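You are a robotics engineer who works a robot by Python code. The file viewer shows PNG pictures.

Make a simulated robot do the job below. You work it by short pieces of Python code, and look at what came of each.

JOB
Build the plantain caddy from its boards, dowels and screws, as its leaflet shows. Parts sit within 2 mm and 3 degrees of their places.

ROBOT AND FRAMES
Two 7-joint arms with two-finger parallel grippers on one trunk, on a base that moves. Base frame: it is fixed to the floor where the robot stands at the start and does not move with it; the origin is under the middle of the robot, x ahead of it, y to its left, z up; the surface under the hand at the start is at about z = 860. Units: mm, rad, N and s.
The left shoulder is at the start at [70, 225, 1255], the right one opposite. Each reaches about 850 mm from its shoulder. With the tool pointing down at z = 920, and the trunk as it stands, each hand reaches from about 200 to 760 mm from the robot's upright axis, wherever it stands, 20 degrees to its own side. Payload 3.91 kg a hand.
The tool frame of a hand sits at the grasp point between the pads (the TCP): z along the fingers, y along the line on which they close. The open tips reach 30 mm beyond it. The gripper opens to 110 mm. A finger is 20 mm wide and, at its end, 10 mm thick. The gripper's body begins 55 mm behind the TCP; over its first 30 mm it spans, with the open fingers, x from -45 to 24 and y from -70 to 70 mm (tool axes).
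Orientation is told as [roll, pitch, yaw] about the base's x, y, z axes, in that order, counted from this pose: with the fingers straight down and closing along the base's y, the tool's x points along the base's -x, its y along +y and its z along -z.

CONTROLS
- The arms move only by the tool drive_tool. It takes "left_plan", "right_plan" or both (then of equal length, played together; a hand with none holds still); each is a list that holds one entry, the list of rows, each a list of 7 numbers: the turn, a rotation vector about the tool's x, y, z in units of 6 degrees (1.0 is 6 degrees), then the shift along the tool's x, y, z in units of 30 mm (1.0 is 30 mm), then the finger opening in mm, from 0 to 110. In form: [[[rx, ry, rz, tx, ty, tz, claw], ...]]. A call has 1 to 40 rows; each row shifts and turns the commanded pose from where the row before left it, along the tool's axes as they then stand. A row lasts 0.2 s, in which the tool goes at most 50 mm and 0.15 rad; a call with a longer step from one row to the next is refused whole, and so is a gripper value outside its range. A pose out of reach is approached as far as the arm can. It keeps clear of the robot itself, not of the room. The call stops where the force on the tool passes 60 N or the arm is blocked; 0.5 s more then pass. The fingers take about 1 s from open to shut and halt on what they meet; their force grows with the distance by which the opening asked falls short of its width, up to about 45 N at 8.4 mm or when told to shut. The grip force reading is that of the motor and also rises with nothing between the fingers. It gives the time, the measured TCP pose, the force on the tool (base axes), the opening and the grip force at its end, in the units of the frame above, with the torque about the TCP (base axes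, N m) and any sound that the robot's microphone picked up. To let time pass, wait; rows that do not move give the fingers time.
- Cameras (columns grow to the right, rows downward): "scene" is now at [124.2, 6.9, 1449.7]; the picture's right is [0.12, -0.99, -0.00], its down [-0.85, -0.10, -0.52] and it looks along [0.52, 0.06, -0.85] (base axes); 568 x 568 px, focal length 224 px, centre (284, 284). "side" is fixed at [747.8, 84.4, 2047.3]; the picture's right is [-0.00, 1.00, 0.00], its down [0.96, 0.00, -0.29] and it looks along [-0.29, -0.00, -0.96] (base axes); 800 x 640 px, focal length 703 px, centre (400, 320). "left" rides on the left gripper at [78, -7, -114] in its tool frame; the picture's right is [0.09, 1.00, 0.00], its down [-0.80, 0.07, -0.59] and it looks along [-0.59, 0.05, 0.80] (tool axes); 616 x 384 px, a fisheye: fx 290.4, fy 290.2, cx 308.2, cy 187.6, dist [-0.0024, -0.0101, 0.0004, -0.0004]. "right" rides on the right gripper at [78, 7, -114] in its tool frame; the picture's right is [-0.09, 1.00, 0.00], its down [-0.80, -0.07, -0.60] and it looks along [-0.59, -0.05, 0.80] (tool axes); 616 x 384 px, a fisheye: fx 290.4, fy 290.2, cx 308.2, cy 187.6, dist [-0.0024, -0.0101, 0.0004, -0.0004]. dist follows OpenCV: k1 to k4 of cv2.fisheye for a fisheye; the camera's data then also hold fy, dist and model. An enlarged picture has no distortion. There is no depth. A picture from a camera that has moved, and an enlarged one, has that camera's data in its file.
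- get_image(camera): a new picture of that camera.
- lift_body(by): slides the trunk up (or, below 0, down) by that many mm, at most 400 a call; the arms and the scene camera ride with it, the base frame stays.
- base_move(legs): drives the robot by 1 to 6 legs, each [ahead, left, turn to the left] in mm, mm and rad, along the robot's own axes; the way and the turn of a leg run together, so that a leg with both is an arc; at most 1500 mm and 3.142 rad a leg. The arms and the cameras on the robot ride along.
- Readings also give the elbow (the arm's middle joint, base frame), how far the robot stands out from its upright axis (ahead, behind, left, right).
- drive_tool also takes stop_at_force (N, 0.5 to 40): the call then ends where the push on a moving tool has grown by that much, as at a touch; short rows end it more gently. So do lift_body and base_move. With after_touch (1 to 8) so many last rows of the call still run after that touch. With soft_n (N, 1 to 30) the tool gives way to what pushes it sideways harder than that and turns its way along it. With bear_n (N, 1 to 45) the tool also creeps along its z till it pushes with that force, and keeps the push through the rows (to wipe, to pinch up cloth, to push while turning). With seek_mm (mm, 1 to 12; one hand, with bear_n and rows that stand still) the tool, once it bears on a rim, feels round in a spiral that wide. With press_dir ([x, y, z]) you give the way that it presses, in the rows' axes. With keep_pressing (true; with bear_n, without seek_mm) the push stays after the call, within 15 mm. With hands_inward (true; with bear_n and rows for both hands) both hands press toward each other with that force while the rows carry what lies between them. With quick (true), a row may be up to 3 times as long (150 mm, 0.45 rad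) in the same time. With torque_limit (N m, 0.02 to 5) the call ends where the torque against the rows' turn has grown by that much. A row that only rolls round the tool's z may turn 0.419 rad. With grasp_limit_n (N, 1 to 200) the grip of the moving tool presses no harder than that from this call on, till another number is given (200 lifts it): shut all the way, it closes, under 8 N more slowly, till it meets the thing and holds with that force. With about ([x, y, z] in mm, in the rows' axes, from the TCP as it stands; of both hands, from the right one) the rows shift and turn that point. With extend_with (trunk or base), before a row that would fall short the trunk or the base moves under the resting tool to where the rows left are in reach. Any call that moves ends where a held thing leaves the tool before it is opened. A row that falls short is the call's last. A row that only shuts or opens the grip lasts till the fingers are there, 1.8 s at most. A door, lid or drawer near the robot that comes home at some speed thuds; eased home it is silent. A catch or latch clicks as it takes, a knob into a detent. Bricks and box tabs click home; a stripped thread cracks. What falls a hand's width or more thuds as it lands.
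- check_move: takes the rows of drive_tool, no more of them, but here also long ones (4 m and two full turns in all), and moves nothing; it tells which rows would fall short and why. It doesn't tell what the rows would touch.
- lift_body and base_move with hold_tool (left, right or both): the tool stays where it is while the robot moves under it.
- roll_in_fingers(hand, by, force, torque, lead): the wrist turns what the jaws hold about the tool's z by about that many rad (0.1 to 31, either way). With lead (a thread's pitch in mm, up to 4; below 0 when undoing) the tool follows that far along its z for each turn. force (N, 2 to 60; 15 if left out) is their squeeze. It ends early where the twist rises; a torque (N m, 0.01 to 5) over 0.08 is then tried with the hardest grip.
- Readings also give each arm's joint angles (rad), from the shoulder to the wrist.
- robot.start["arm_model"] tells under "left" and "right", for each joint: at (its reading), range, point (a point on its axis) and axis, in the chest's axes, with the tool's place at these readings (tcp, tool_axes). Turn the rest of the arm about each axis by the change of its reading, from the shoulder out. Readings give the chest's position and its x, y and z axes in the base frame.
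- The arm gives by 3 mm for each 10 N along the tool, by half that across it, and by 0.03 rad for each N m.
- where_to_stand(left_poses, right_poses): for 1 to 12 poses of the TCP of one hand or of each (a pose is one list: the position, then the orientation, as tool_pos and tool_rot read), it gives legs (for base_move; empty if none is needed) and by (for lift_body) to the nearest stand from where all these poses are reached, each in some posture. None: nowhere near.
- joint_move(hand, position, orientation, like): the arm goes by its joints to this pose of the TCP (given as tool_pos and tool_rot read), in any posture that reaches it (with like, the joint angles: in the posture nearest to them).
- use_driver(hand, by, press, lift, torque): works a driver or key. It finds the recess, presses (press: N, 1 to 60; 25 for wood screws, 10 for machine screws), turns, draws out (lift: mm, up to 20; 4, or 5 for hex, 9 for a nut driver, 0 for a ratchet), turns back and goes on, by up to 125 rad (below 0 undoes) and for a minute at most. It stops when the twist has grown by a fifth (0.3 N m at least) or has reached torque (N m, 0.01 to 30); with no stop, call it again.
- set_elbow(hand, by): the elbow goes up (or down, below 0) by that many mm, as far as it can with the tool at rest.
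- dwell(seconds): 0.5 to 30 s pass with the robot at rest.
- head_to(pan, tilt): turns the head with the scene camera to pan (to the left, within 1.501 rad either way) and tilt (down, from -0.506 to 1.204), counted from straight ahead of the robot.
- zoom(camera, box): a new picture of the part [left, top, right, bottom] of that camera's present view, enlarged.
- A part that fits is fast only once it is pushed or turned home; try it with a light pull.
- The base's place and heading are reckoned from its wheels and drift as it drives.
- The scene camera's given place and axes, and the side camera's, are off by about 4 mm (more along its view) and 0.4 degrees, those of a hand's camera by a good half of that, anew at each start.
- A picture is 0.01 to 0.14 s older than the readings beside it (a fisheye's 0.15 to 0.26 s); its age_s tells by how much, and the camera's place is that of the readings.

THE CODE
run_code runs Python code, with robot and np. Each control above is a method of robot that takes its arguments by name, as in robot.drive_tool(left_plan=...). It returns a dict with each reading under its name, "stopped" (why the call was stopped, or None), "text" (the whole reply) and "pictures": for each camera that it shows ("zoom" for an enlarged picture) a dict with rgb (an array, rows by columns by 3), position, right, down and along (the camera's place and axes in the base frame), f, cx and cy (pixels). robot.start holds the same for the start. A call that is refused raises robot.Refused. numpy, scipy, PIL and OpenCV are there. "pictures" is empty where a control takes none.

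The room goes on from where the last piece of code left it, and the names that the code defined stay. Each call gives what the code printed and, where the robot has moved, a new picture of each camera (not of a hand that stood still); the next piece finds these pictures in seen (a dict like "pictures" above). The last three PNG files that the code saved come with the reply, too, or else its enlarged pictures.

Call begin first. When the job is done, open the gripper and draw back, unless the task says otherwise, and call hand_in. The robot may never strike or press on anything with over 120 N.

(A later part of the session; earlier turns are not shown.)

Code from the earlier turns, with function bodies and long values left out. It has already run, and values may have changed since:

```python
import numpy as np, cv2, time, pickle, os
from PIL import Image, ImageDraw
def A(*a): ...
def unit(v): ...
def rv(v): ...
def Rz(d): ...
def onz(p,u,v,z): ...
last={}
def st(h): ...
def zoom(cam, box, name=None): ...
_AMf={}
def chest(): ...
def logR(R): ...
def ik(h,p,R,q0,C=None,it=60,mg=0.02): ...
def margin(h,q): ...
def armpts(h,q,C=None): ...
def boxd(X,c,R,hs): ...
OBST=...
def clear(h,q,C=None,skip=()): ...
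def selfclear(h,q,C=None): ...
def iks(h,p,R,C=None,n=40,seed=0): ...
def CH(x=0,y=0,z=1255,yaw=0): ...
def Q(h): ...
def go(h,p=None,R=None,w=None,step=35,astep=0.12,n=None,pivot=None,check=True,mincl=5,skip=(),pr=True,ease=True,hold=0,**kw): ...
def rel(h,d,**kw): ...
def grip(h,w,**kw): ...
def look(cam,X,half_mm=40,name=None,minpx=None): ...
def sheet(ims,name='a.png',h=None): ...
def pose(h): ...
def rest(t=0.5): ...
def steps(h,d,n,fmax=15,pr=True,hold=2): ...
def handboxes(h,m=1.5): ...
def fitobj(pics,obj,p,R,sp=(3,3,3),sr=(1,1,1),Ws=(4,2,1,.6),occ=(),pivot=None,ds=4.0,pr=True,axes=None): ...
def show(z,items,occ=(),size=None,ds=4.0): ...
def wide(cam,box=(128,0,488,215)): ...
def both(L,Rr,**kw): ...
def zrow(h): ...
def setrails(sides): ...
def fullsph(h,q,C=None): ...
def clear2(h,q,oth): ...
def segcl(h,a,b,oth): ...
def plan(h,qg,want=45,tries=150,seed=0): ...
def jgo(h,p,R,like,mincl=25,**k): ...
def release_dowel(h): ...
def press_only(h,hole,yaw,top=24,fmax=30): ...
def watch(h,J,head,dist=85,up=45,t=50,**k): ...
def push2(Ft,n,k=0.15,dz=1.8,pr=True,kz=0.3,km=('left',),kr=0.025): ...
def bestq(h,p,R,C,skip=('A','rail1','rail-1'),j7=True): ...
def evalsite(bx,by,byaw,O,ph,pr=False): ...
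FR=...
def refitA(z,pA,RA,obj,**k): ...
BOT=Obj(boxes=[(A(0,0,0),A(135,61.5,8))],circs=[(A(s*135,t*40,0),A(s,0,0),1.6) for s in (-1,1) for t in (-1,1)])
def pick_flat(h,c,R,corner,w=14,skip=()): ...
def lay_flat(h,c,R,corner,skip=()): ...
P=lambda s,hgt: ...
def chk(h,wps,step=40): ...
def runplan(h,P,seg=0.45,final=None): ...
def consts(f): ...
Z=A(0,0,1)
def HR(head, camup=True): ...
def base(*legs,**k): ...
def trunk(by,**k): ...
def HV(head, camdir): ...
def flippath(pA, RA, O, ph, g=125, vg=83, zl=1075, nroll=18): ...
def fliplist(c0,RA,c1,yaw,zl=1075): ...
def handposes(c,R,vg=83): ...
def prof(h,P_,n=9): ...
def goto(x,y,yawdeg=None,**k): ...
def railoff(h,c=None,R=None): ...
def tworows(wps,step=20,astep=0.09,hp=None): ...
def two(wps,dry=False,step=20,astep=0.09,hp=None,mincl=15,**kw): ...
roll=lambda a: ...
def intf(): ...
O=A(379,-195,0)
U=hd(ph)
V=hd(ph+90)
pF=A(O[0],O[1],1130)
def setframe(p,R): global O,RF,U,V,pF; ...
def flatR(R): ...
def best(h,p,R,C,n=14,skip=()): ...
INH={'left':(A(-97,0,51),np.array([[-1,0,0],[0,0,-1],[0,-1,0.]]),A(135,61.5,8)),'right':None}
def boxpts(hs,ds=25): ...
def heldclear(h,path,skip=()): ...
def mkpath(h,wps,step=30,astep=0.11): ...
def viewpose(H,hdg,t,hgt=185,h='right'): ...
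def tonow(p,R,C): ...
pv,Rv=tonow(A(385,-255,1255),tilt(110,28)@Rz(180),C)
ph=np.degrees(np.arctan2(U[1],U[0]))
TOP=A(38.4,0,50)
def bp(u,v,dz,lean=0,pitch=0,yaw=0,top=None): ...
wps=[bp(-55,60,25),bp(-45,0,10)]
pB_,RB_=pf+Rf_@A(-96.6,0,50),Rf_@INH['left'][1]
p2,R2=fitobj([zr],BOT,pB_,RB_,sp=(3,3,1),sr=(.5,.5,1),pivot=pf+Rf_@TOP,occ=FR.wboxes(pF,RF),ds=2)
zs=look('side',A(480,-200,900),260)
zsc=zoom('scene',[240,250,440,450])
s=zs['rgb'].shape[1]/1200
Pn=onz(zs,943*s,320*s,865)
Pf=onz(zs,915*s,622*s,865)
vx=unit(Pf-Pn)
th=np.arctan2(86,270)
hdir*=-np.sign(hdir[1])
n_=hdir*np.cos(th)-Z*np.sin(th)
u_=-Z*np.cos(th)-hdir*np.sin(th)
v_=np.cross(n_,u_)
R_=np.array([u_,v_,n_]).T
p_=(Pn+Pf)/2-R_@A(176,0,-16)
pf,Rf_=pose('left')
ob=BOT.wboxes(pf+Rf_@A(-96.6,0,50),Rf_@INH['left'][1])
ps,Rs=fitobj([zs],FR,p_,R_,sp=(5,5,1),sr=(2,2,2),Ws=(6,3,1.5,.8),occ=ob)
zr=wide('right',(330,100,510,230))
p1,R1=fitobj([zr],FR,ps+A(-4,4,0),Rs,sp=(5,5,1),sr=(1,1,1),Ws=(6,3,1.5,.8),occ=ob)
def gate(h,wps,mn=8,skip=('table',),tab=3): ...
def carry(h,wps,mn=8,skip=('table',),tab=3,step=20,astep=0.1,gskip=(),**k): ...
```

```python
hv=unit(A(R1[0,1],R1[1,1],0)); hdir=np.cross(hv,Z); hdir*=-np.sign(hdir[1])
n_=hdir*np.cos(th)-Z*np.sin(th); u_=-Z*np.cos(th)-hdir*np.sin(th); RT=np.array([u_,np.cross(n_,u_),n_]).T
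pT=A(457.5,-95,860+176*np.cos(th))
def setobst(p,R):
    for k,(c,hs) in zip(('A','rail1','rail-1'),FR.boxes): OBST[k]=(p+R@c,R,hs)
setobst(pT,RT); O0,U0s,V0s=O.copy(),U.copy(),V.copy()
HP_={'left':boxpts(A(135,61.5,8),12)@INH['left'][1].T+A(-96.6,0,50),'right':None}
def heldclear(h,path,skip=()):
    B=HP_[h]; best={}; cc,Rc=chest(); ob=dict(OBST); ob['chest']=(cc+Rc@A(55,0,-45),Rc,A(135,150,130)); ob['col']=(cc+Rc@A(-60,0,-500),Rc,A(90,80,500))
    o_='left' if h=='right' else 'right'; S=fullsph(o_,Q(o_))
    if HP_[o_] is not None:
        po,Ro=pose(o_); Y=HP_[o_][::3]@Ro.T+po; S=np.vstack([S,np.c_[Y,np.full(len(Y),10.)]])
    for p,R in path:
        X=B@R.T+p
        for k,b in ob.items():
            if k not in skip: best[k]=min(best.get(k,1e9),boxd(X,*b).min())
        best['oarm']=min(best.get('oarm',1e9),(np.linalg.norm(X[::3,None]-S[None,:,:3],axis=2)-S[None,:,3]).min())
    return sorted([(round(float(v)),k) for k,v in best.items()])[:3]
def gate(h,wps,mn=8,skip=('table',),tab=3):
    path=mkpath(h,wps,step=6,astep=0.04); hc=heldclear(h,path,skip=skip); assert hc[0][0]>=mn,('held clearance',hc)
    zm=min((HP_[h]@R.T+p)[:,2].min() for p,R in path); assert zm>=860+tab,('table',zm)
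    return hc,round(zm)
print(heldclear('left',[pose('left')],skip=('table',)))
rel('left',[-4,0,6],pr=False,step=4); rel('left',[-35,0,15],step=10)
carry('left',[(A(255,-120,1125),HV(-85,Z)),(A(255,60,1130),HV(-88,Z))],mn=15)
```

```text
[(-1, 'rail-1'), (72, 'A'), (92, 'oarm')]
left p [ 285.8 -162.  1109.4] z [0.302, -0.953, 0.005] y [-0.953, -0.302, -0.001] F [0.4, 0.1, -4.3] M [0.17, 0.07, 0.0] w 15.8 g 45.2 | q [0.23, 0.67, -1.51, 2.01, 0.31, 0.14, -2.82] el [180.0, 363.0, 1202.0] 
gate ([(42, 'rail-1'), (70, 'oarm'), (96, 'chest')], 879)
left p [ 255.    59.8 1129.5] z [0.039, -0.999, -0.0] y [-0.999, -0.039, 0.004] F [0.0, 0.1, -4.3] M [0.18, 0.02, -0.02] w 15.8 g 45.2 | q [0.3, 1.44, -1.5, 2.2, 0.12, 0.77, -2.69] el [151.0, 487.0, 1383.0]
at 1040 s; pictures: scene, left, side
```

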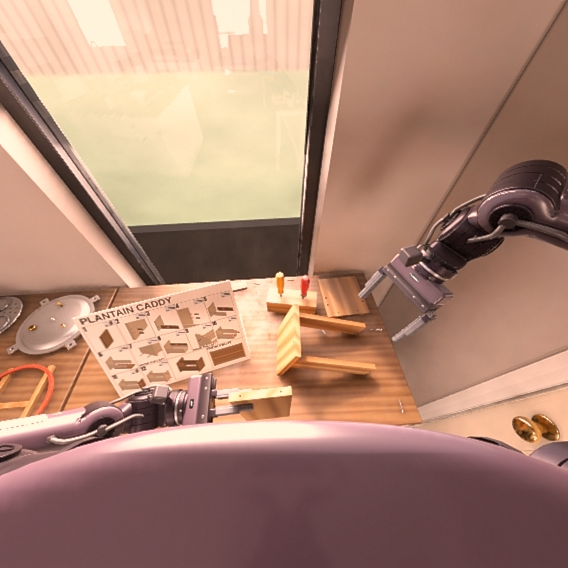

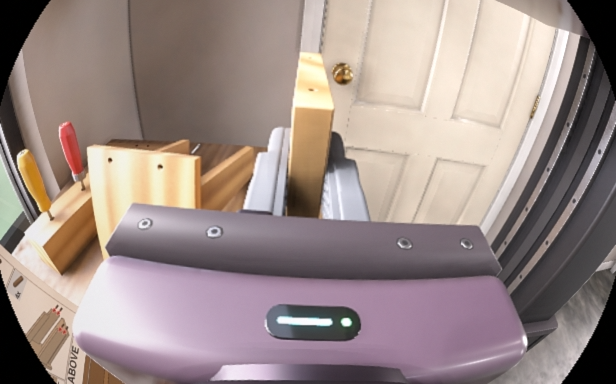

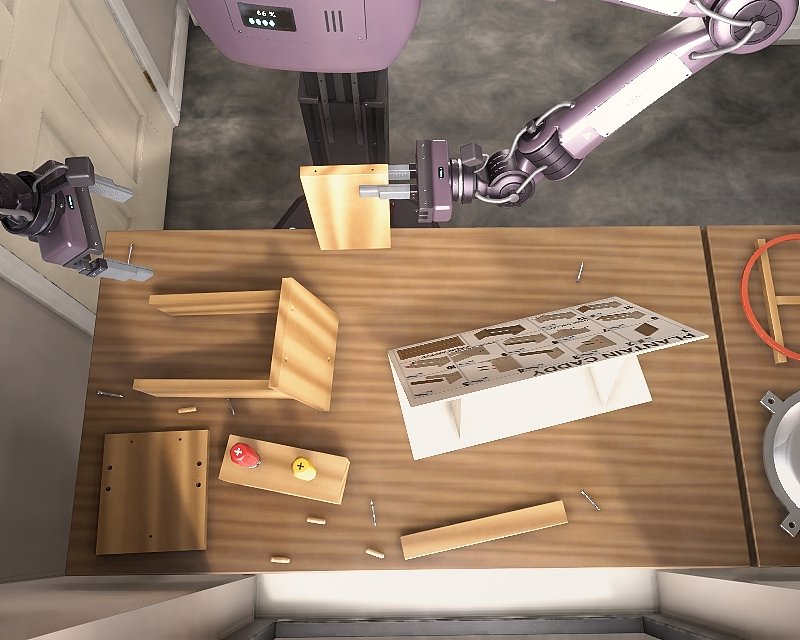

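```python
UG=30
def hA(pf_,Rf_,s,ug=UG):
    u,v,n=Rf_.T; x=s*v; return pf_+ug*u-8*n,np.array([x,np.cross(u,x),u]).T
def frameOf(p,R,s,ug=UG):
    u=R[:,2]; v=s*R[:,0]; n=np.cross(u,v); return p-ug*u+8*n,np.array([u,v,n]).T
pS=A(377,-199,1130); RS=np.array([U0s,-V0s,-Z]).T
def erect(s):
    g=hA(pT,RT,s); e=hA(pS,RS,s); w=logR(e[1]@g[1].T); W=[hA(pT,RT,s,-70),g,(g[0]+Z*40,g[1])]
    for t in np.linspace(0.125,1,8):
        p=g[0]+(e[0]-g[0])*t; R=rv(w*t)@g[1]; pf_,Rf_=frameOf(p,R,s); zm=min((boxpts(hs,1000)@Rf_.T+Rf_@c+pf_)[:,2].min() for c,hs in FR.boxes); p=p+Z*(860+35-zm); W.append((p,R))
    return W+[e,hA(pS,RS,s,-60)]
for s in (1,-1):
    W=erect(s); print('side',s,np.round([w[0] for w in W]).astype(int).tolist())
    for stand in [(-60,-22,1440,-3.6),(-110,-22,1440,-3.6),(-110,-22,1360,-3.6),(-150,-22,1330,-3.6)]:
        C=CH(*stand); res=[]
        for q0 in iks('right',*W[1],C,n=14):
            q=q0.copy(); o=[]
            for p,R in W[1:]:
                q,ok=ik('right',p,R,q,C); o.append((ok,margin('right',q).min(),selfclear('right',q,C),clear('right',q,C,skip=('A','rail1','rail-1'))[0]))
            if all(x[0] for x in o): res.append((round(min(x[1] for x in o),2),min(x[2] for x in o),min(x[3] for x in o),np.round(q0,2).tolist(),np.round(q,2).tolist()))
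        res.sort(reverse=True); print(' ',stand); [print('    ',r) for r in res[:2]]
```

```text
side 1 [[457, -109, 1097], [459, -78, 1002], [459, -78, 1042], [452, -92, 1077], [445, -106, 1112], [439, -120, 1143], [432, -134, 1166], [426, -148, 1181], [419, -162, 1187], [412, -176, 1185], [406, -190, 1173], [406, -190, 1138], [320, -217, 1138]]
  (-60, -22, 1440, -3.6)
     (np.float64(0.16), 86, 71, [1.02, 0.33, -1.29, 1.16, -1.21, -0.26, -0.93], [-0.22, 1.12, -1.04, 2.17, 0.93, 0.09, -1.01])
     (np.float64(0.05), 80, 90, [0.88, 0.29, -1.02, 1.12, -1.31, -0.46, -1.05], [-0.68, 0.83, -0.43, 2.2, 0.51, 0.19, -1.16])
  (-110, -22, 1440, -3.6)
     (np.float64(0.21), 108, 84, [1.13, 0.19, -1.38, 0.83, -1.18, -0.11, -1.04], [-0.05, 1.07, -1.06, 2.09, 0.84, 0.0, -0.94])
     (np.float64(0.1), 100, 90, [1.01, 0.15, -1.06, 0.78, -1.27, -0.38, -1.21], [-0.5, 0.78, -0.44, 2.12, 0.42, 0.11, -1.12])
  (-110, -22, 1360, -3.6)
     (np.float64(0.19), 70, 56, [1.37, 0.28, -1.59, 1.08, -1.19, 0.09, -0.78], [0.41, 1.28, -1.48, 2.32, 0.97, -0.2, -0.89])
     (np.float64(0.03), 70, 68, [1.84, 0.09, -2.53, 1.28, -0.36, 0.55, -0.1], [1.34, 1.12, -2.54, 2.29, 1.32, -0.32, -0.79])
  (-150, -22, 1330, -3.6)
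     (np.float64(0.17), 85, 56, [1.46, 0.15, -1.64, 0.82, -1.23, 0.22, -0.87], [0.51, 1.28, -1.38, 2.3, 0.81, -0.31, -0.78])
     (np.float64(0.02), 88, 67, [1.84, 0.03, -2.55, 1.11, -0.36, 0.71, -0.1], [1.54, 1.12, -2.54, 2.27, 1.16, -0.43, -0.65])
side -1 [[457, -109, 1097], [459, -78, 1002], [459, -78, 1042], [452, -92, 1077], [445, -106, 1112], [439, -120, 1143], [432, -134, 1166], [426, -148, 1181], [419, -162, 1187], [412, -176, 1185], [406, -190, 1173], [406, -190, 1138], [320, -217, 1138]]
  (-60, -22, 1440, -3.6)
     (np.float64(0.17), 86, 71, [1.02, 0.34, -1.29, 1.16, -1.21, -0.26, 2.21], [-0.21, 1.12, -1.06, 2.17, 0.94, 0.09, 2.13])
     (np.float64(0.1), 93, 60, [1.45, 0.3, -2.04, 1.28, -0.78, 0.18, 2.62], [0.73, 1.1, -2.15, 2.13, 1.36, -0.08, 2.26])
  (-110, -22, 1440, -3.6)
     (np.float64(0.36), 113, 72, [1.26, 0.2, -1.7, 0.9, -1.04, 0.12, 2.28], [0.36, 1.12, -1.54, 2.07, 1.04, -0.07, 2.29])
     (np.float64(0.22), 118, 71, [1.42, 0.17, -2.05, 1.0, -0.81, 0.33, 2.53], [0.74, 1.09, -2.0, 2.05, 1.21, -0.15, 2.35])
  (-110, -22, 1360, -3.6)
     (np.float64(0.04), 70, 57, [1.62, 0.24, -2.06, 1.19, -0.86, 0.38, 2.65], [0.99, 1.24, -2.12, 2.31, 1.14, -0.25, 2.31])
  (-150, -22, 1330, -3.6)
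     (np.float64(0.02), 88, 54, [1.65, 0.13, -2.09, 0.98, -0.9, 0.53, 2.59], [0.96, 1.28, -1.87, 2.29, 0.93, -0.34, 2.41])
at 1040 s; pictures: none, as the robot has not moved
```

```python
base([-140,0,0]); W=erect(1)
pp=W[0][0]+Z*30; q2,ok=ik('right',pp,W[0][1],A(1.5,0.25,-1.7,1.2,-1.04,0.12,-0.86)); print(ok,q2); prof('right',[q2],7)
assert ok and segcl('right',Q('right'),q2,fullsph('left',Q('left')))[0]>30
runplan('right',[q2],final=(pp,W[0][1])); grip('right',50); rest()
zr=wide('right',(128,0,488,215))
p1,R1=fitobj([zr],FR,pT,RT,sp=(6,6,1),sr=(.4,.4,1.5),Ws=(8,4,2,1,.6)); print(p1,pT)
sheet([show(zr,[(FR,p1,R1)])])
```

```text
base [-110.8, -13.6, -0.061] chest [-107.4, -15.7, 1438.2] None
True [ 1.51  0.4  -1.67  1.22 -1.2   0.2  -0.72]
   [243, -247, 1250] el [38, -525, 1484] 65 wallR5
   [291, -242, 1238] el [77, -508, 1489] 82 wallR5
   [335, -229, 1223] el [114, -487, 1486] 103 wallR5
   [376, -208, 1204] el [149, -460, 1477] 130 wallR5
   [410, -180, 1181] el [179, -429, 1462] 128 A20
   [438, -147, 1156] el [204, -395, 1443] 95 A20
   [456, -109, 1127] el [222, -358, 1420] 64 A23
right p [ 456.5 -107.6 1127.4] z [0.017, 0.298, -0.954] y [-0.067, -0.952, -0.298] F [0.0, 0.2, 0.5] M [0.01, 0.01, -0.01] w 104.9 g 0.1 | q [1.48, 0.41, -1.64, 1.24, -1.22, 0.16, -0.72] el [225.0, -366.0, 1420.0] 
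fit n [310] in 0.89 d [0.51 6.61 0.77] rot [0.21 0.4  0.07] sd [0.05 0.05 0.15] [0.06 0.04 0.03]
[ 458.01  -88.39 1028.47] [ 457.5  -95.  1027.7]
at 1048 s; pictures: scene, right, left, side, a.png
```

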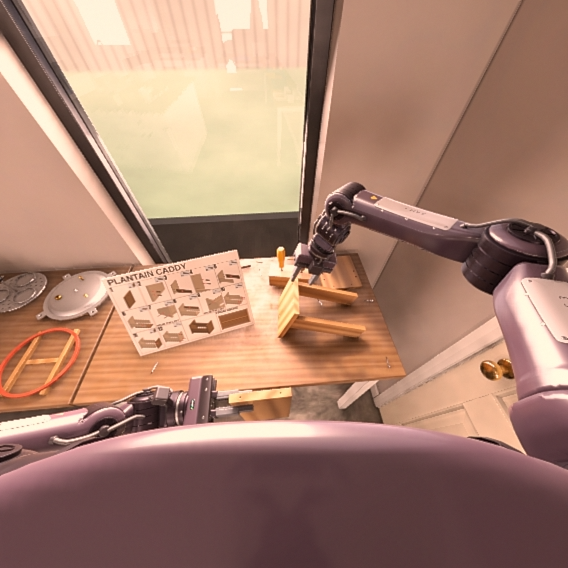

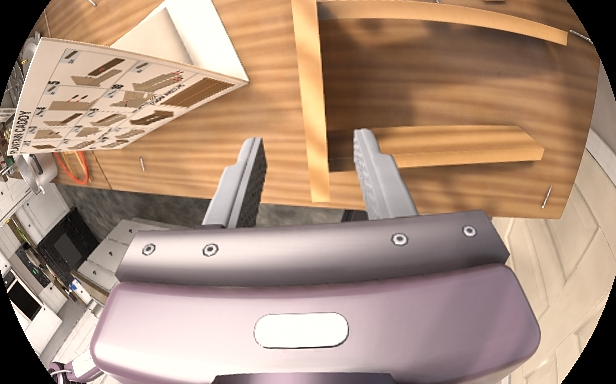

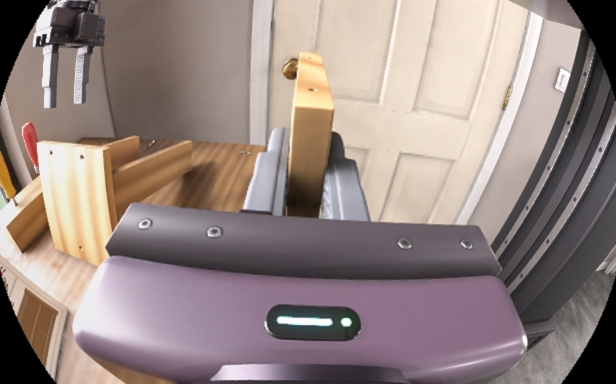

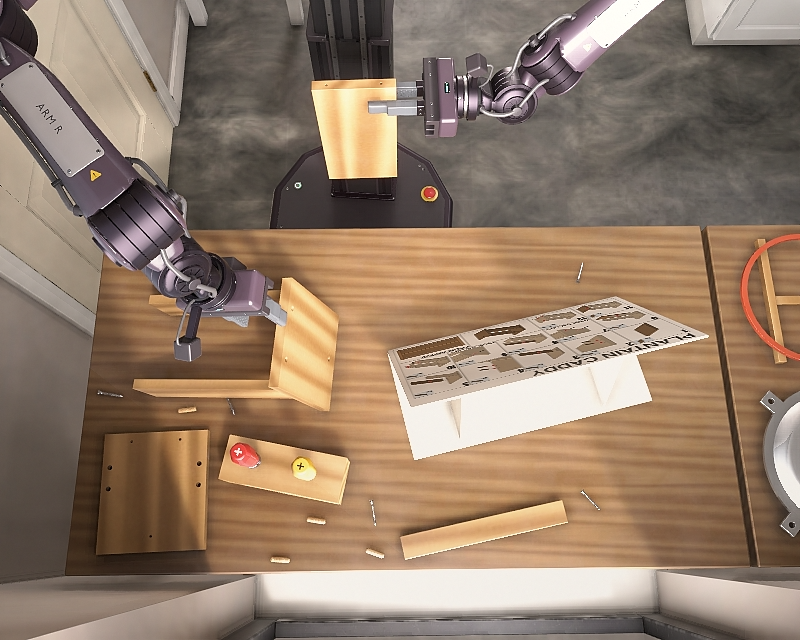

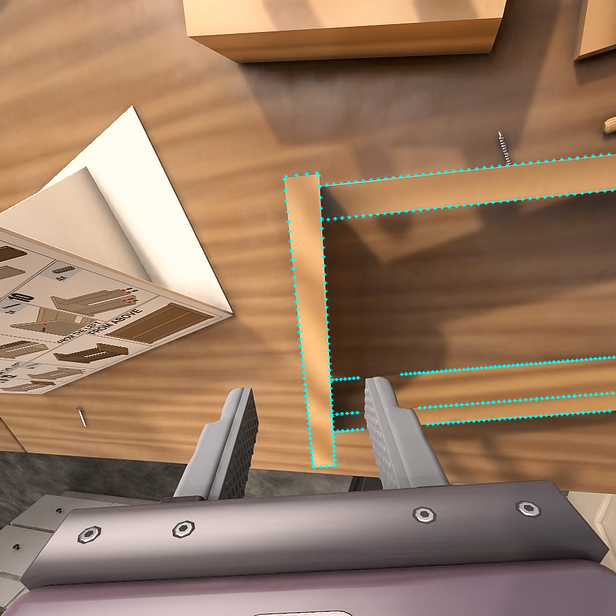

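```python
pT=A(458,-88.4,1027.9); RT=Rz(0.07)@RT; setobst(pT,RT); pS=A(377.5,-192.6,1130); W=erect(1)
go('right',*hA(pT,RT,1,-55),skip=('A',),pr=False,hold=1)
go('right',*W[1],w=40,step=10,skip=('A',),stop_at_force=6,hold=1); assert not last['stopped']
zr=wide('right',(180,0,440,215)); p1,R1=fitobj([zr],FR,pT,RT,sp=(2,2,1),sr=(.4,.4,.5),Ws=(3,1.5,.6),pivot=W[1][0]); pf,Rf_=zr['fused']; e=Rf_.T@(p1+R1@A(UG,0,-8)-pf); print('err in tool',e,np.degrees(logR(Rf_.T@hA(p1,R1,1)[1])))
if abs(e[1])>0.6: rel('right',Rf_[:,1]*e[1],hold=2,pr=False)
grip('right',0); rest(); st('right')
zr=wide('right',(180,0,440,215)); p1,R1=fitobj([zr],FR,p1,R1,sp=(2,2,1),sr=(.4,.4,.5),Ws=(3,1.5,.6),pivot=W[1][0]); pf,Rf_=zr['fused']
FIN=(Rf_.T@(p1-pf),Rf_.T@R1); print(FIN); sheet([show(zr,[(FR,p1,R1)])])
```

```text
right p [ 457.5  -72.1 1001.3] z [0.017, 0.306, -0.952] y [-0.066, -0.95, -0.306] F [0.1, -0.3, 0.8] M [0.0, 0.03, 0.03] w 39.5 g 0.1 | q [1.27, 0.22, -1.73, 0.94, -1.01, 0.13, -0.83] el [228.0, -307.0, 1357.0] 
fit n [77] in 0.88 d [-0.81 -0.47 -0.73] rot [-0.    0.16  0.07] sd [0.07 0.17 0.26] [0.16 0.09 0.1 ]
err in tool [1.13 0.91 0.78] [-0.17  0.06 -0.09]
right p [ 458.   -71.9 1001.8] z [0.016, 0.303, -0.953] y [-0.066, -0.951, -0.303] F [0.7, 0.6, -0.5] M [-0.04, -0.03, 0.08] w 15.9 g 45.4 | q [1.27, 0.22, -1.73, 0.94, -1.01, 0.13, -0.83] el [228.0, -307.0, 1357.0] 
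fit n [82] in 0.91 d [ 0.32 -0.28  0.57] rot [-0.1   0.02 -0.05] sd [0.07 0.17 0.25] [0.19 0.1  0.1 ]
(array([  0.95,   8.06, -29.79]), array([[ 0.,  1.,  0.],
       [ 0., -0.,  1.],
       [ 1., -0., -0.]]))
at 1057 s; pictures: scene, right, side, a.png
```

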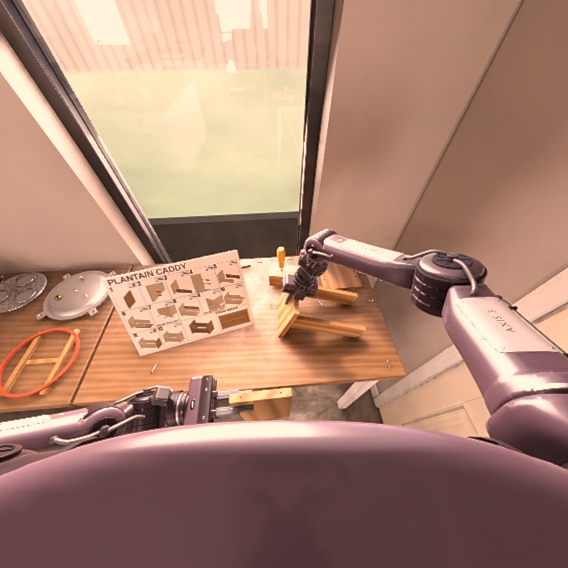

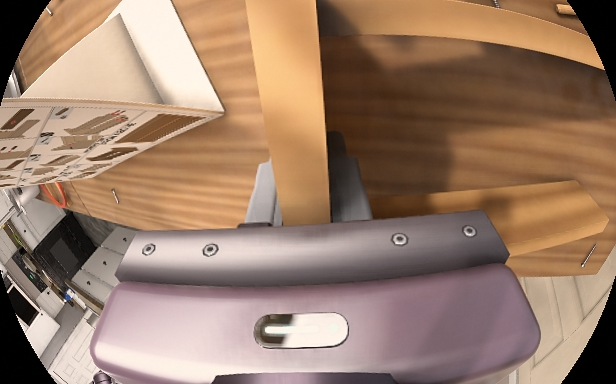

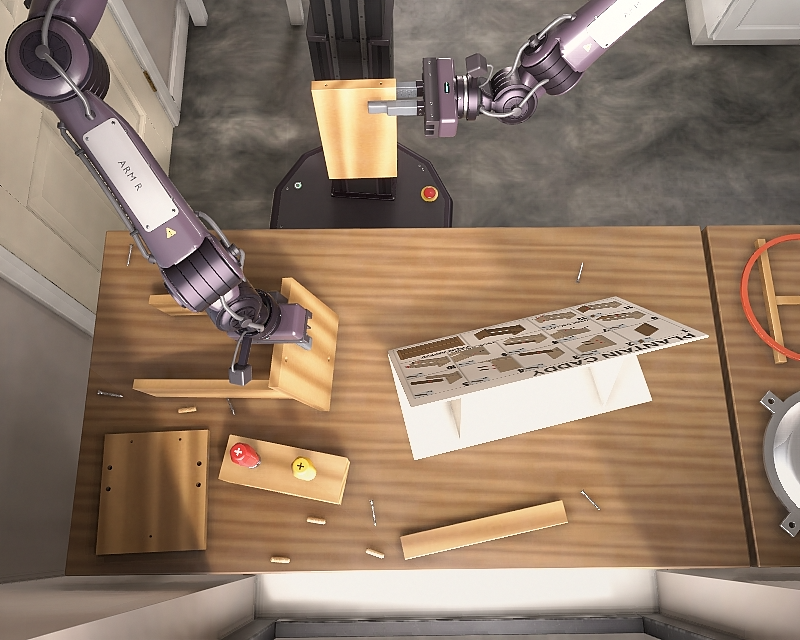

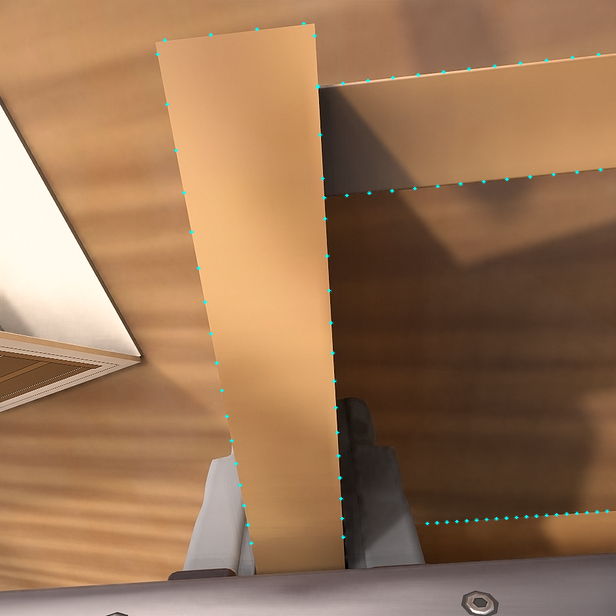

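```python
for k in ('A','rail1','rail-1'): OBST.pop(k,None)
OBST['rack']=(A(646,-115,891),Rz(-11),A(40,98,32))
FRP=np.vstack([boxpts(hs,14)+c for c,hs in FR.boxes]); HP_['right']=FRP@FIN[1].T+FIN[0]
print(gate('right',W[2:-2],mn=15,tab=-2))
rel('right',[0,0,20],step=5); rest(); st('right'); sheet([wide('right',(180,0,440,215))])
chk('right',W[2:])
```

```text
([(56, 'rack'), (58, 'drivers'), (77, 'leaf')], 865)
right p [ 459.1  -71.1 1021.9] z [0.02, 0.304, -0.952] y [-0.067, -0.95, -0.305] F [0.7, -0.7, -7.8] M [0.46, -0.01, 0.03] w 15.9 g 45.3 | q [1.3, 0.25, -1.71, 1.01, -1.04, 0.11, -0.8] el [226.0, -316.0, 1368.0] 
right p [ 459.3  -70.9 1022. ] z [0.02, 0.306, -0.952] y [-0.066, -0.949, -0.307] F [0.1, -0.6, -7.3] M [0.43, -0.02, 0.03] w 15.9 g 44.8 | q [1.3, 0.25, -1.71, 1.0, -1.04, 0.11, -0.8] el [226.0, -316.0, 1368.0] 
21 every row is in reach {'ok': True, 'cl': (79, 'wallR5'), 'sc': 116, 'mg': 0.39}
at 1059 s; pictures: scene, right, side, a.png
```

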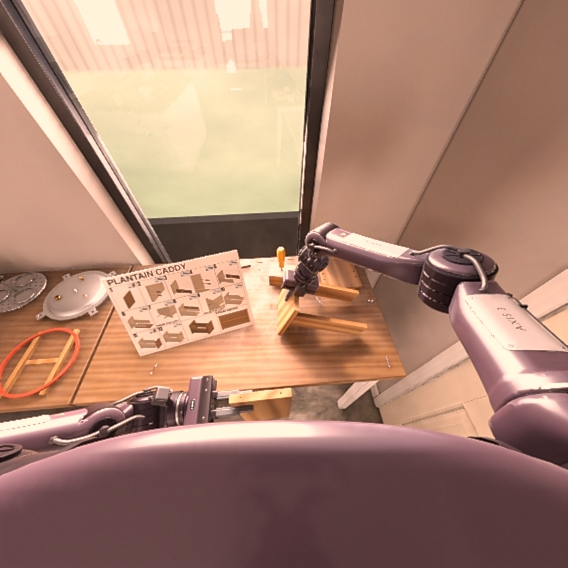

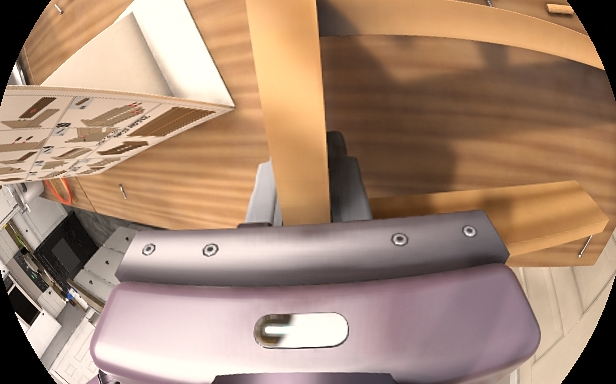

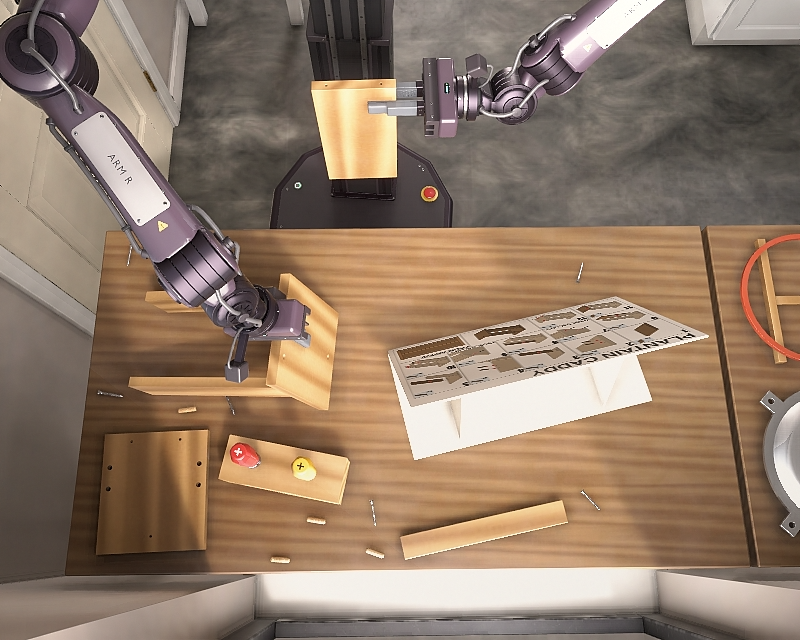

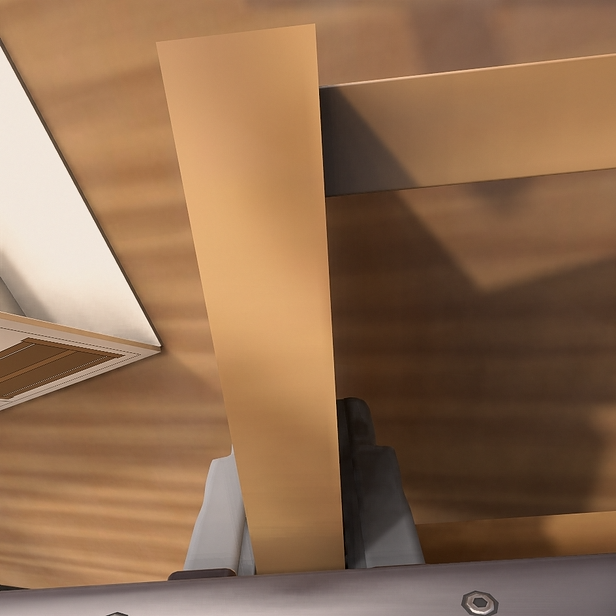

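```python
carry('right',W[2:-2],mn=15,tab=15,step=18,astep=0.07,ease=False)
pe,Re=W[-2]
go('right',pe+Z*8,Re,step=6,hold=2)
for i in range(12):
    steps('right',[0,0,-1.2],1,fmax=99)
    if last['right_force'][2]>-0.5: break
rest(0.8); st('right')
```

```text
gate ([(56, 'rack'), (58, 'drivers'), (79, 'leaf')], 885)
right p [ 405.3 -182.7 1173.6] z [0.955, 0.298, 0.002] y [0.003, -0.001, -1.0] F [0.5, 0.5, -7.3] M [-0.12, 0.32, 0.01] w 15.9 g 45.4 | q [0.58, 1.02, -1.5, 2.0, 0.86, -0.26, -0.78] el [31.0, -494.0, 1294.0] 
right p [ 407.2 -185.1 1146.5] z [0.954, 0.3, 0.009] y [0.009, 0.002, -1.0] F [0.3, 0.2, -7.9] M [-0.07, 0.27, -0.02] w 15.9 g 45.4 | q [0.55, 0.97, -1.51, 1.92, 0.9, -0.2, -0.77] el [31.0, -484.0, 1280.0] 
0 [ 407.3 -184.9 1145.8] [ 0.4  0.2 -7.4] [-0.07, 0.29, 0.01] 15.9
0 [ 406.2 -184.5 1143.5] [ 0.6 -0.3 -7.8] [-0.08, 0.28, -0.01] 15.9
0 [ 407.4 -184.6 1141.9] [ 0.7 -0.2 -7.8] [-0.09, 0.27, 0.02] 15.9
0 [ 407.4 -184.3 1141.3] [-0.6  0.1 -7.7] [-0.1, 0.27, 0.0] 15.9
0 [ 407.4 -184.4 1139.9] [-0.7 -0.8 -7.3] [-0.09, 0.32, 0.01] 15.9
0 [ 406.5 -186.  1138.9] [ 0.2  0.5 -7.6] [-0.07, 0.3, -0.02] 15.9
0 [ 408.  -185.6 1137.5] [ 0.  -1.3 -7.6] [-0.09, 0.3, 0.02] 15.9
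0 [ 407.4 -185.1 1136.1] [ 0.6 -1.  -5.4] [-0.08, 0.29, 0.04] 15.9
0 [ 407.8 -185.  1136. ] [-0.3 -1.1 -2.3] [-0.15, 0.36, 0.0] 15.9
0 [ 407.3 -185.  1136. ] [-0.6 -0.9  3.7] [-0.08, 0.39, -0.01] 15.9
right p [ 407.4 -184.9 1136. ] z [0.955, 0.297, 0.01] y [0.01, 0.003, -1.0] F [0.7, -1.8, 2.9] M [-0.09, 0.36, 0.0] w 15.9 g 44.5 | q [0.54, 0.95, -1.51, 1.88, 0.9, -0.18, -0.77] el [32.0, -482.0, 1274.0]
at 1082 s; pictures: scene, right, left, side
```

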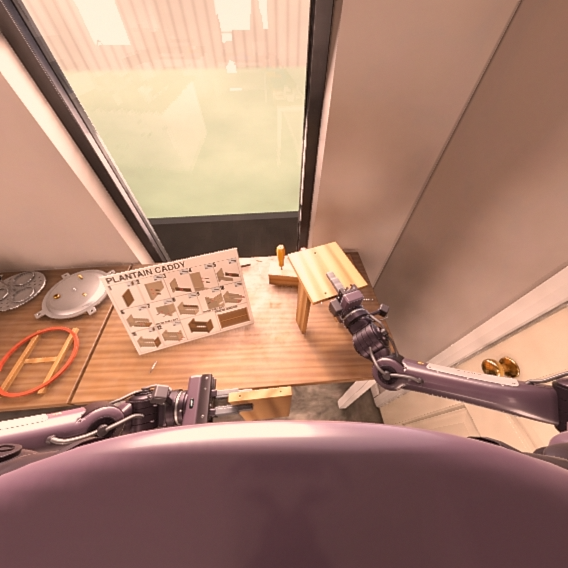

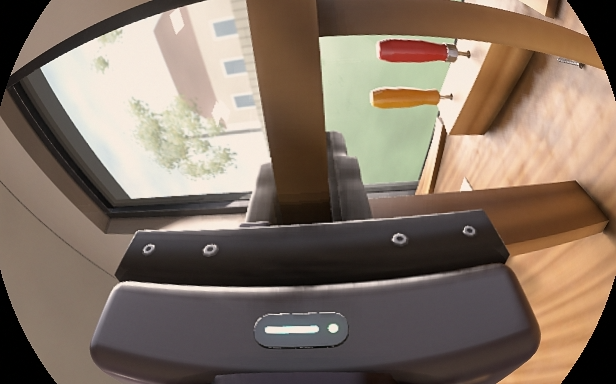

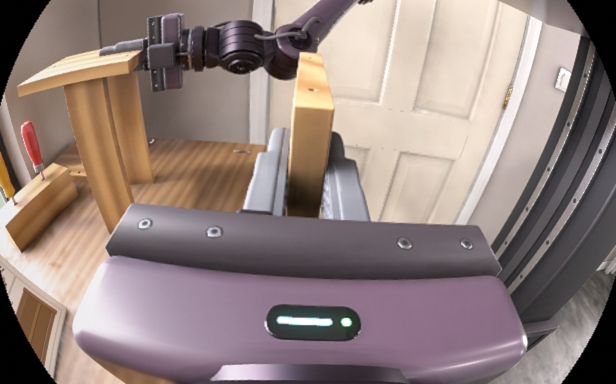

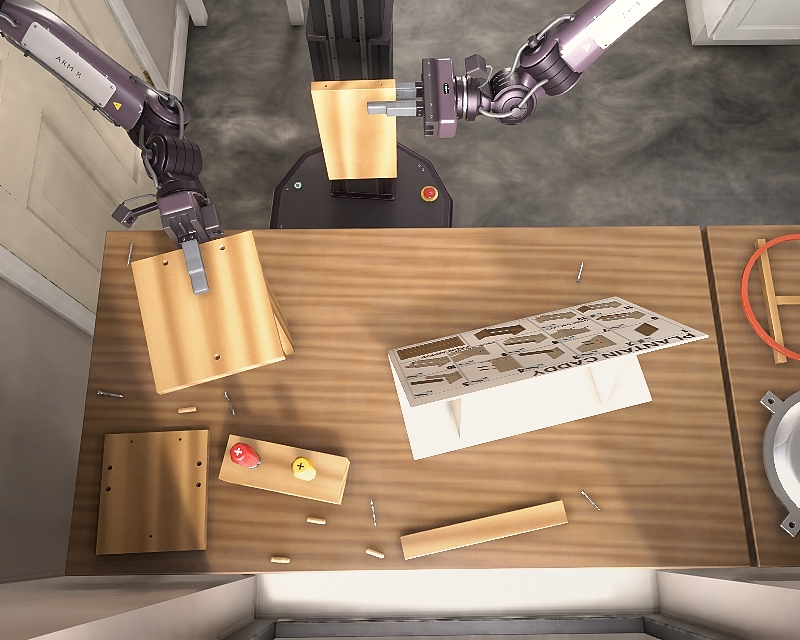

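```python
p,R=pose('right'); go('right',p+U*2.3+Z*0.5,rv(V*np.radians(0.5))@R,n=3,hold=2,check=False); rest(); st('right')
grip('right',20); rest(1.0); st('right'); grip('right',55); rest(1.0)
zr=wide('right',(180,0,440,215)); p1,R1=fitobj([zr],FR,pS,RS,sp=(3,3,1),sr=(.4,.4,.8),Ws=(4,2,1,.6),pivot=pS+30*U); print(p1,R1)
HP_['right']=None; setframe(A(p1[0],p1[1],1130),flatR(R1))
p,R=pose('right'); go('right',p-U*100,R,step=14,skip=('A',),stop_at_force=4); print(clear('right',Q('right')))
sheet([show(zr,[(FR,p1,R1)])])
```

```text
right p [ 408.6 -182.8 1137.4] z [0.954, 0.3, 0.004] y [0.004, 0.0, -1.0] F [1.1, 0.0, 2.9] M [-0.14, 0.28, -0.21] w 15.9 g 44.7 | q [0.54, 0.95, -1.5, 1.88, 0.88, -0.19, -0.76] el [33.0, -483.0, 1278.0] 
right p [ 408.7 -182.8 1137.4] z [0.954, 0.3, 0.001] y [0.001, 0.001, -1.0] F [1.1, -0.3, 3.2] M [-0.09, 0.31, -0.21] w 15.9 g 45.1 | q [0.54, 0.95, -1.5, 1.88, 0.88, -0.19, -0.76] el [33.0, -483.0, 1278.0] 
right p [ 407.7 -183.6 1137.7] z [0.954, 0.3, -0.001] y [-0.001, 0.001, -1.0] F [0.5, -0.4, -0.2] M [-0.01, 0.01, 0.0] w 19.8 g 0.1 | q [0.54, 0.95, -1.5, 1.88, 0.88, -0.19, -0.76] el [33.0, -483.0, 1278.0] 
fit n [77] in 1.00 d [ 4.05 -1.25 -0.4 ] rot [ 0.08  0.52 -0.34] sd [0.21 0.1  0.17] [0.11 0.14 0.09]
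[ 381.49 -193.68 1129.85] [[ 0.96  0.29 -0.01]
 [ 0.29 -0.96  0.  ]
 [-0.01 -0.   -1.  ]]
right p [ 314.2 -213.5 1135.7] z [0.954, 0.299, -0.002] y [-0.001, -0.001, -1.0] F [0.0, -0.4, -0.3] M [0.02, -0.01, 0.0] w 55.0 g 0.0 | q [0.36, 1.14, -1.57, 2.08, 1.07, -0.06, -0.86] el [-17.0, -511.0, 1306.0] 
(82, 'wallR5')
at 1093 s; pictures: scene, right, side, a.png
```

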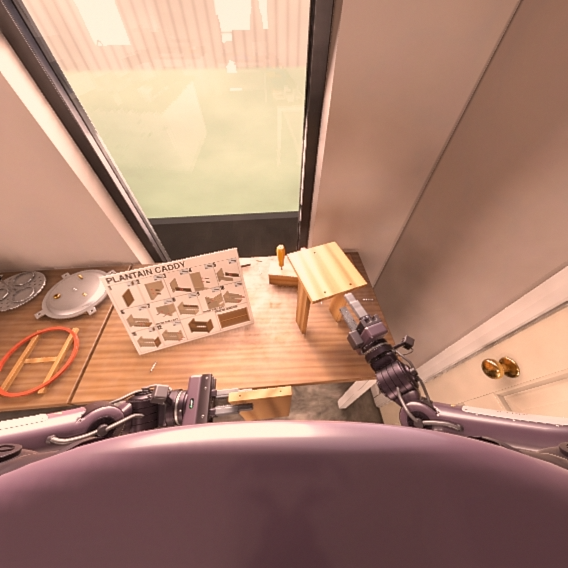

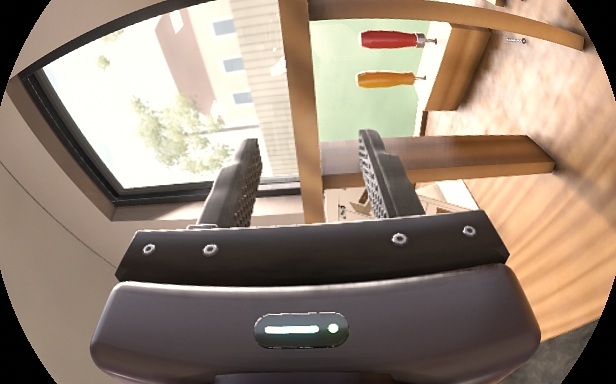

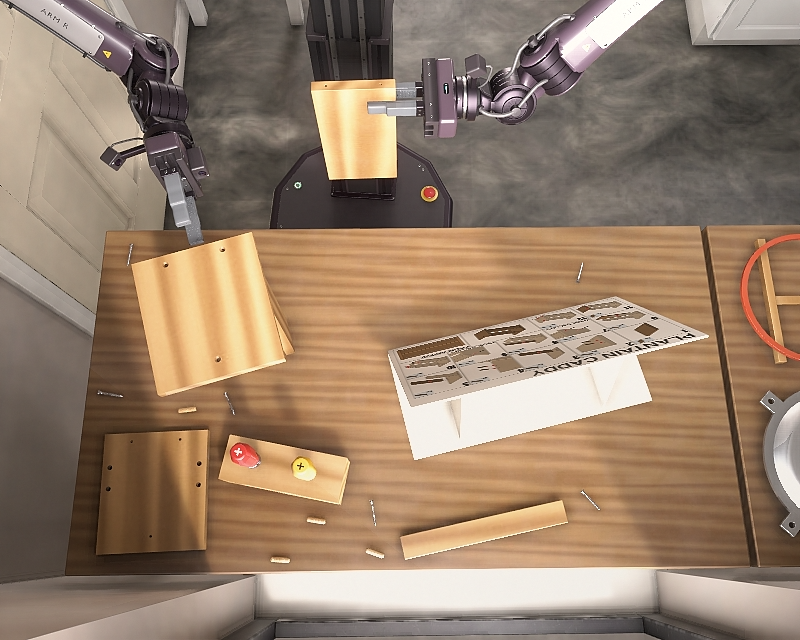

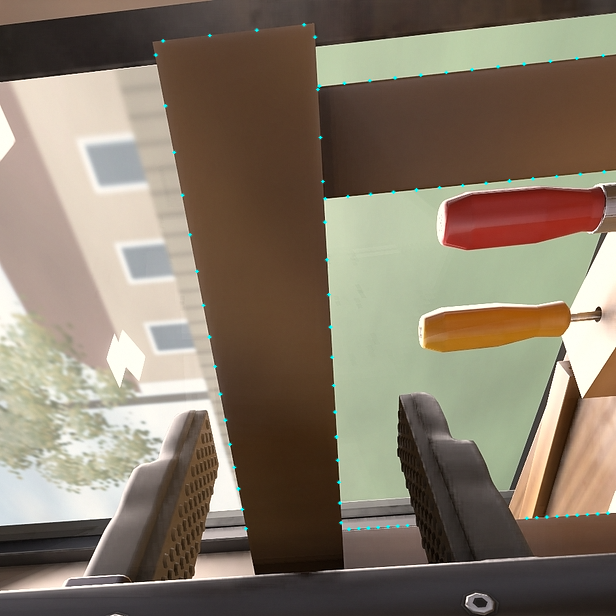

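```python
p,R=pose('right'); go('right',A(285,-230,1150),R,pr=False,mincl=15); go('right',A(280,-235,1260),R,mincl=25)
qv=A(2.02,1.23,-1.9,2.11,-1.32,0.61,-2.59); _,pv,Rv=armpts('right',qv); print(pv); prof('right',[qv],9)
```

```text
Traceback (most recent call last):
  File "code146", line 1, in <module>
    p,R=pose('right'); go('right',A(285,-230,1150),R,pr=False,mincl=15); go('right',A(280,-235,1260),R,mincl=25)
                                                                         ~~^^^^^^^^^^^^^^^^^^^^^^^^^^^^^^^^^^^^^
RuntimeError: right hand would fall short: row 6 (row 6: joint 4 at its end (1 is at the shoulder); short by 6.0 mm and 0.0 rad; the last pose is in reach with the trunk moved by -350.0 mm; with extend_with the robot looks for a place from which the rows are in reach){'ok': False, 'cl': (48, 'wallR5'), 'sc': 68, 'mg': 0.02}
at 1094 s; pictures: scene, right, side
```

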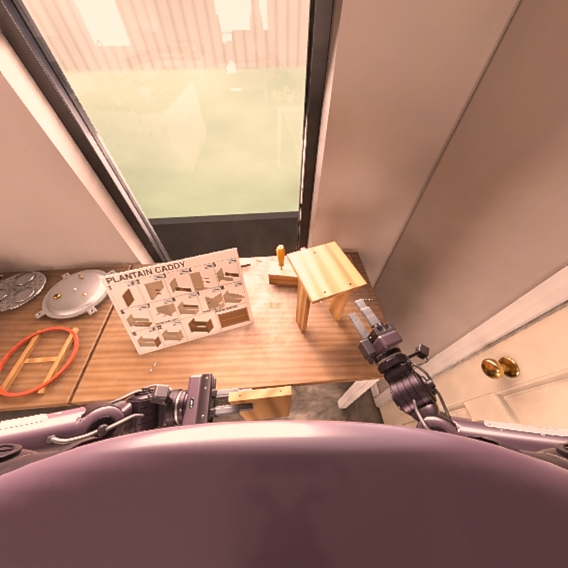

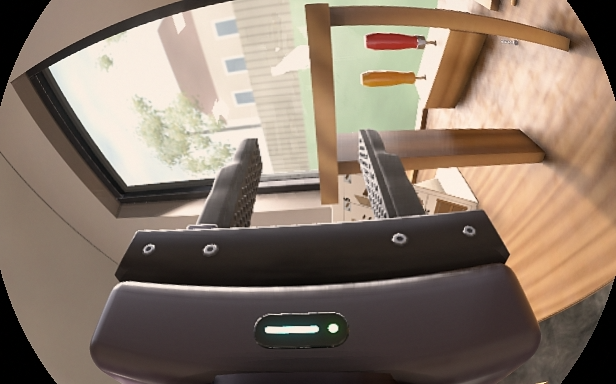

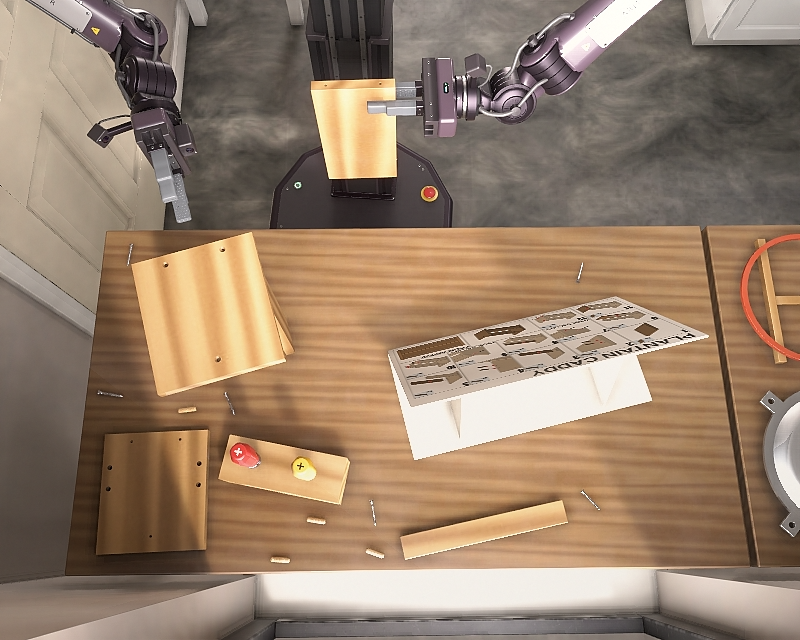

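```python
qv=A(2.02,1.23,-1.9,2.11,-1.32,0.61,-2.59); _,pv,Rv=armpts('right',qv); print(pv,Q('right')); prof('right',[qv],11)
```

```text
[ 244.11 -245.43 1252.5 ] [ 0.32  1.24 -1.6   2.17  1.12 -0.01 -0.87]
   [282, -230, 1150] el [-36, -522, 1329] 60 A23
   [300, -180, 1163] el [-18, -523, 1336] 25 A23
   [306, -140, 1172] el [-1, -524, 1346] 4 A23
   [305, -112, 1177] el [13, -524, 1359] -4 A23
   [300, -97, 1180] el [26, -525, 1374] 11 A23
   [292, -97, 1181] el [35, -526, 1390] 18 A23
   [284, -110, 1183] el [42, -526, 1409] 20 A23
   [277, -134, 1189] el [46, -526, 1428] 28 A23
   [268, -167, 1202] el [46, -526, 1447] 50 A23
   [258, -205, 1223] el [44, -526, 1467] 64 wallR5
   [244, -245, 1252] el [38, -525, 1485] 65 wallR5
at 1094 s; pictures: none, as the robot has not moved
```

```python
def plan2(h,qg,want=45,tries=200,seed=0):
    o_='left' if h=='right' else 'right'; oth=fullsph(o_,Q(o_))
    if HP_[o_] is not None:
        po,Ro=pose(o_); Y=HP_[o_][::9]@Ro.T+po; oth=np.vstack([oth,np.c_[Y,np.full(len(Y),14.)]])
    q0=Q(h); rng=np.random.default_rng(seed); m=_AMf[h]
    cap=min(want,clear2(h,q0,oth)[0]-2,clear2(h,qg,oth)[0]-2)
    c=segcl(h,q0,qg,oth)
    if c[0]>=cap: print('direct',c); return c,[qg]
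    best=(c,[qg]); bl=1e9
    for k in range(tries):
        sg=0.12+0.35*k/tries if bl>1e8 else 0.15
        v=np.clip(q0+(qg-q0)*rng.uniform(.25,.75)+rng.normal(0,sg,7),m['lo']+.1,m['hi']-.1)
        Ls=np.linalg.norm((v-q0)[:6])+np.linalg.norm((qg-v)[:6])
        if Ls>=bl or clear2(h,v,oth)[0]<min(cap,best[0][0]): continue
        c=min(segcl(h,q0,v,oth),segcl(h,v,qg,oth))
        if c[0]>=cap: best=(c,[v,qg]); bl=Ls
        elif bl>1e8 and c[0]>best[0][0]: best=(c,[v,qg])
    print('plan',best[0],'cap %.0f'%cap,[np.round(x,2).tolist() for x in best[1]]); return best
def jgo2(h,p,R,like,mincl=30,seg=0.35,dry=False,**k):
    p=np.array(p,float); q,ok=ik(h,p,R,np.array(like,float),mg=0.05); assert ok,'no ik'
    c,P_=plan2(h,q,**k)
    if dry: prof(h,P_,5); return
    assert c[0]>=mincl,c
    runplan(h,P_,seg=seg,final=(p,R))
jgo2('right',pv,Rv,qv,dry=True)
```

```text
plan (46.102983924335156, 'A20') cap 45 [[1.04, 1.42, -1.88, 2.13, -0.11, 0.28, -1.61], [2.02, 1.23, -1.9, 2.11, -1.32, 0.61, -2.59]]
   [282, -230, 1150] el [-36, -522, 1329] 60 A23
   [285, -188, 1137] el [-24, -528, 1348] 48 A20
   [274, -166, 1117] el [-18, -532, 1367] 52 A20
   [255, -166, 1095] el [-17, -536, 1385] 54 wallR5
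   [231, -184, 1078] el [-21, -539, 1402] 51 wallR5
   [231, -184, 1078] el [-21, -539, 1402] 51 wallR5
   [243, -176, 1112] el [0, -537, 1412] 53 wallR5
   [249, -186, 1151] el [19, -534, 1429] 56 wallR5
   [250, -211, 1197] el [32, -530, 1455] 60 wallR5
   [244, -245, 1252] el [38, -525, 1485] 65 wallR5
at 1094 s; pictures: none, as the robot has not moved
```

```python
jgo2('right',pv,Rv,qv,mincl=40); grip('right',80)
base([140,0,0]); st('left'); st('right')
def fitframe(cam='right',box=(150,0,470,215),sp=8,occ=(),Ws=(10,6,3,1.5,.6)):
    z=wide(cam,box); p1,R1=fitobj([z],FR,pF,RF,sp=(sp,sp,1),sr=(.2,.2,1.5),Ws=Ws,pivot=pF+58*U,occ=occ); print(p1,np.degrees(np.arctan2(R1[1,0],R1[0,0]))); return z,p1,R1
zr,p1,R1=fitframe(); setframe(A(p1[0],p1[1],1130),flatR(R1)); ph=np.degrees(np.arctan2(U[1],U[0]))
sheet([show(zr,[(FR,p1,R1)])])
```

```text
plan (46.102983924335156, 'A20') cap 45 [[1.04, 1.42, -1.88, 2.13, -0.11, 0.28, -1.61], [2.02, 1.23, -1.9, 2.11, -1.32, 0.61, -2.59]]
right p [ 244.2 -245.7 1253.2] z [-0.157, 0.444, -0.882] y [0.94, 0.34, 0.004] F [0.2, 0.2, 0.0] M [0.01, 0.03, 0.02] w 55.0 g 0.1 | q [1.92, 1.25, -1.8, 2.13, -1.35, 0.57, -2.59] el [39.0, -530.0, 1483.0] 
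base [27.0, -23.5, -0.06] chest [39.7, -23.3, 1447.2] None
left p [ 258.    61.2 1130.6] z [0.041, -0.999, -0.001] y [-0.999, -0.041, 0.004] F [0.1, -0.6, -3.4] M [0.18, -0.04, -0.02] w 15.8 g 44.9 | q [0.29, 1.43, -1.51, 2.18, 0.12, 0.78, -2.7] el [151.0, 491.0, 1387.0] 
right p [ 385.7 -254.3 1251.4] z [-0.158, 0.445, -0.881] y [0.941, 0.339, 0.003] F [0.0, -0.8, -0.2] M [-0.02, 0.03, 0.0] w 80.1 g 0.1 | q [1.92, 1.26, -1.79, 2.14, -1.35, 0.57, -2.59] el [172.0, -536.0, 1480.0] 
fit n [144] in 0.86 d [ 4.54 -0.29  0.08] rot [ 0.04  0.04 -0.05] sd [0.04 0.04 0.15] [0.16 0.09 0.03]
[ 386.02 -193.92 1130.11] 16.984035668616762
at 1107 s; pictures: scene, right, left, side, a.png
```

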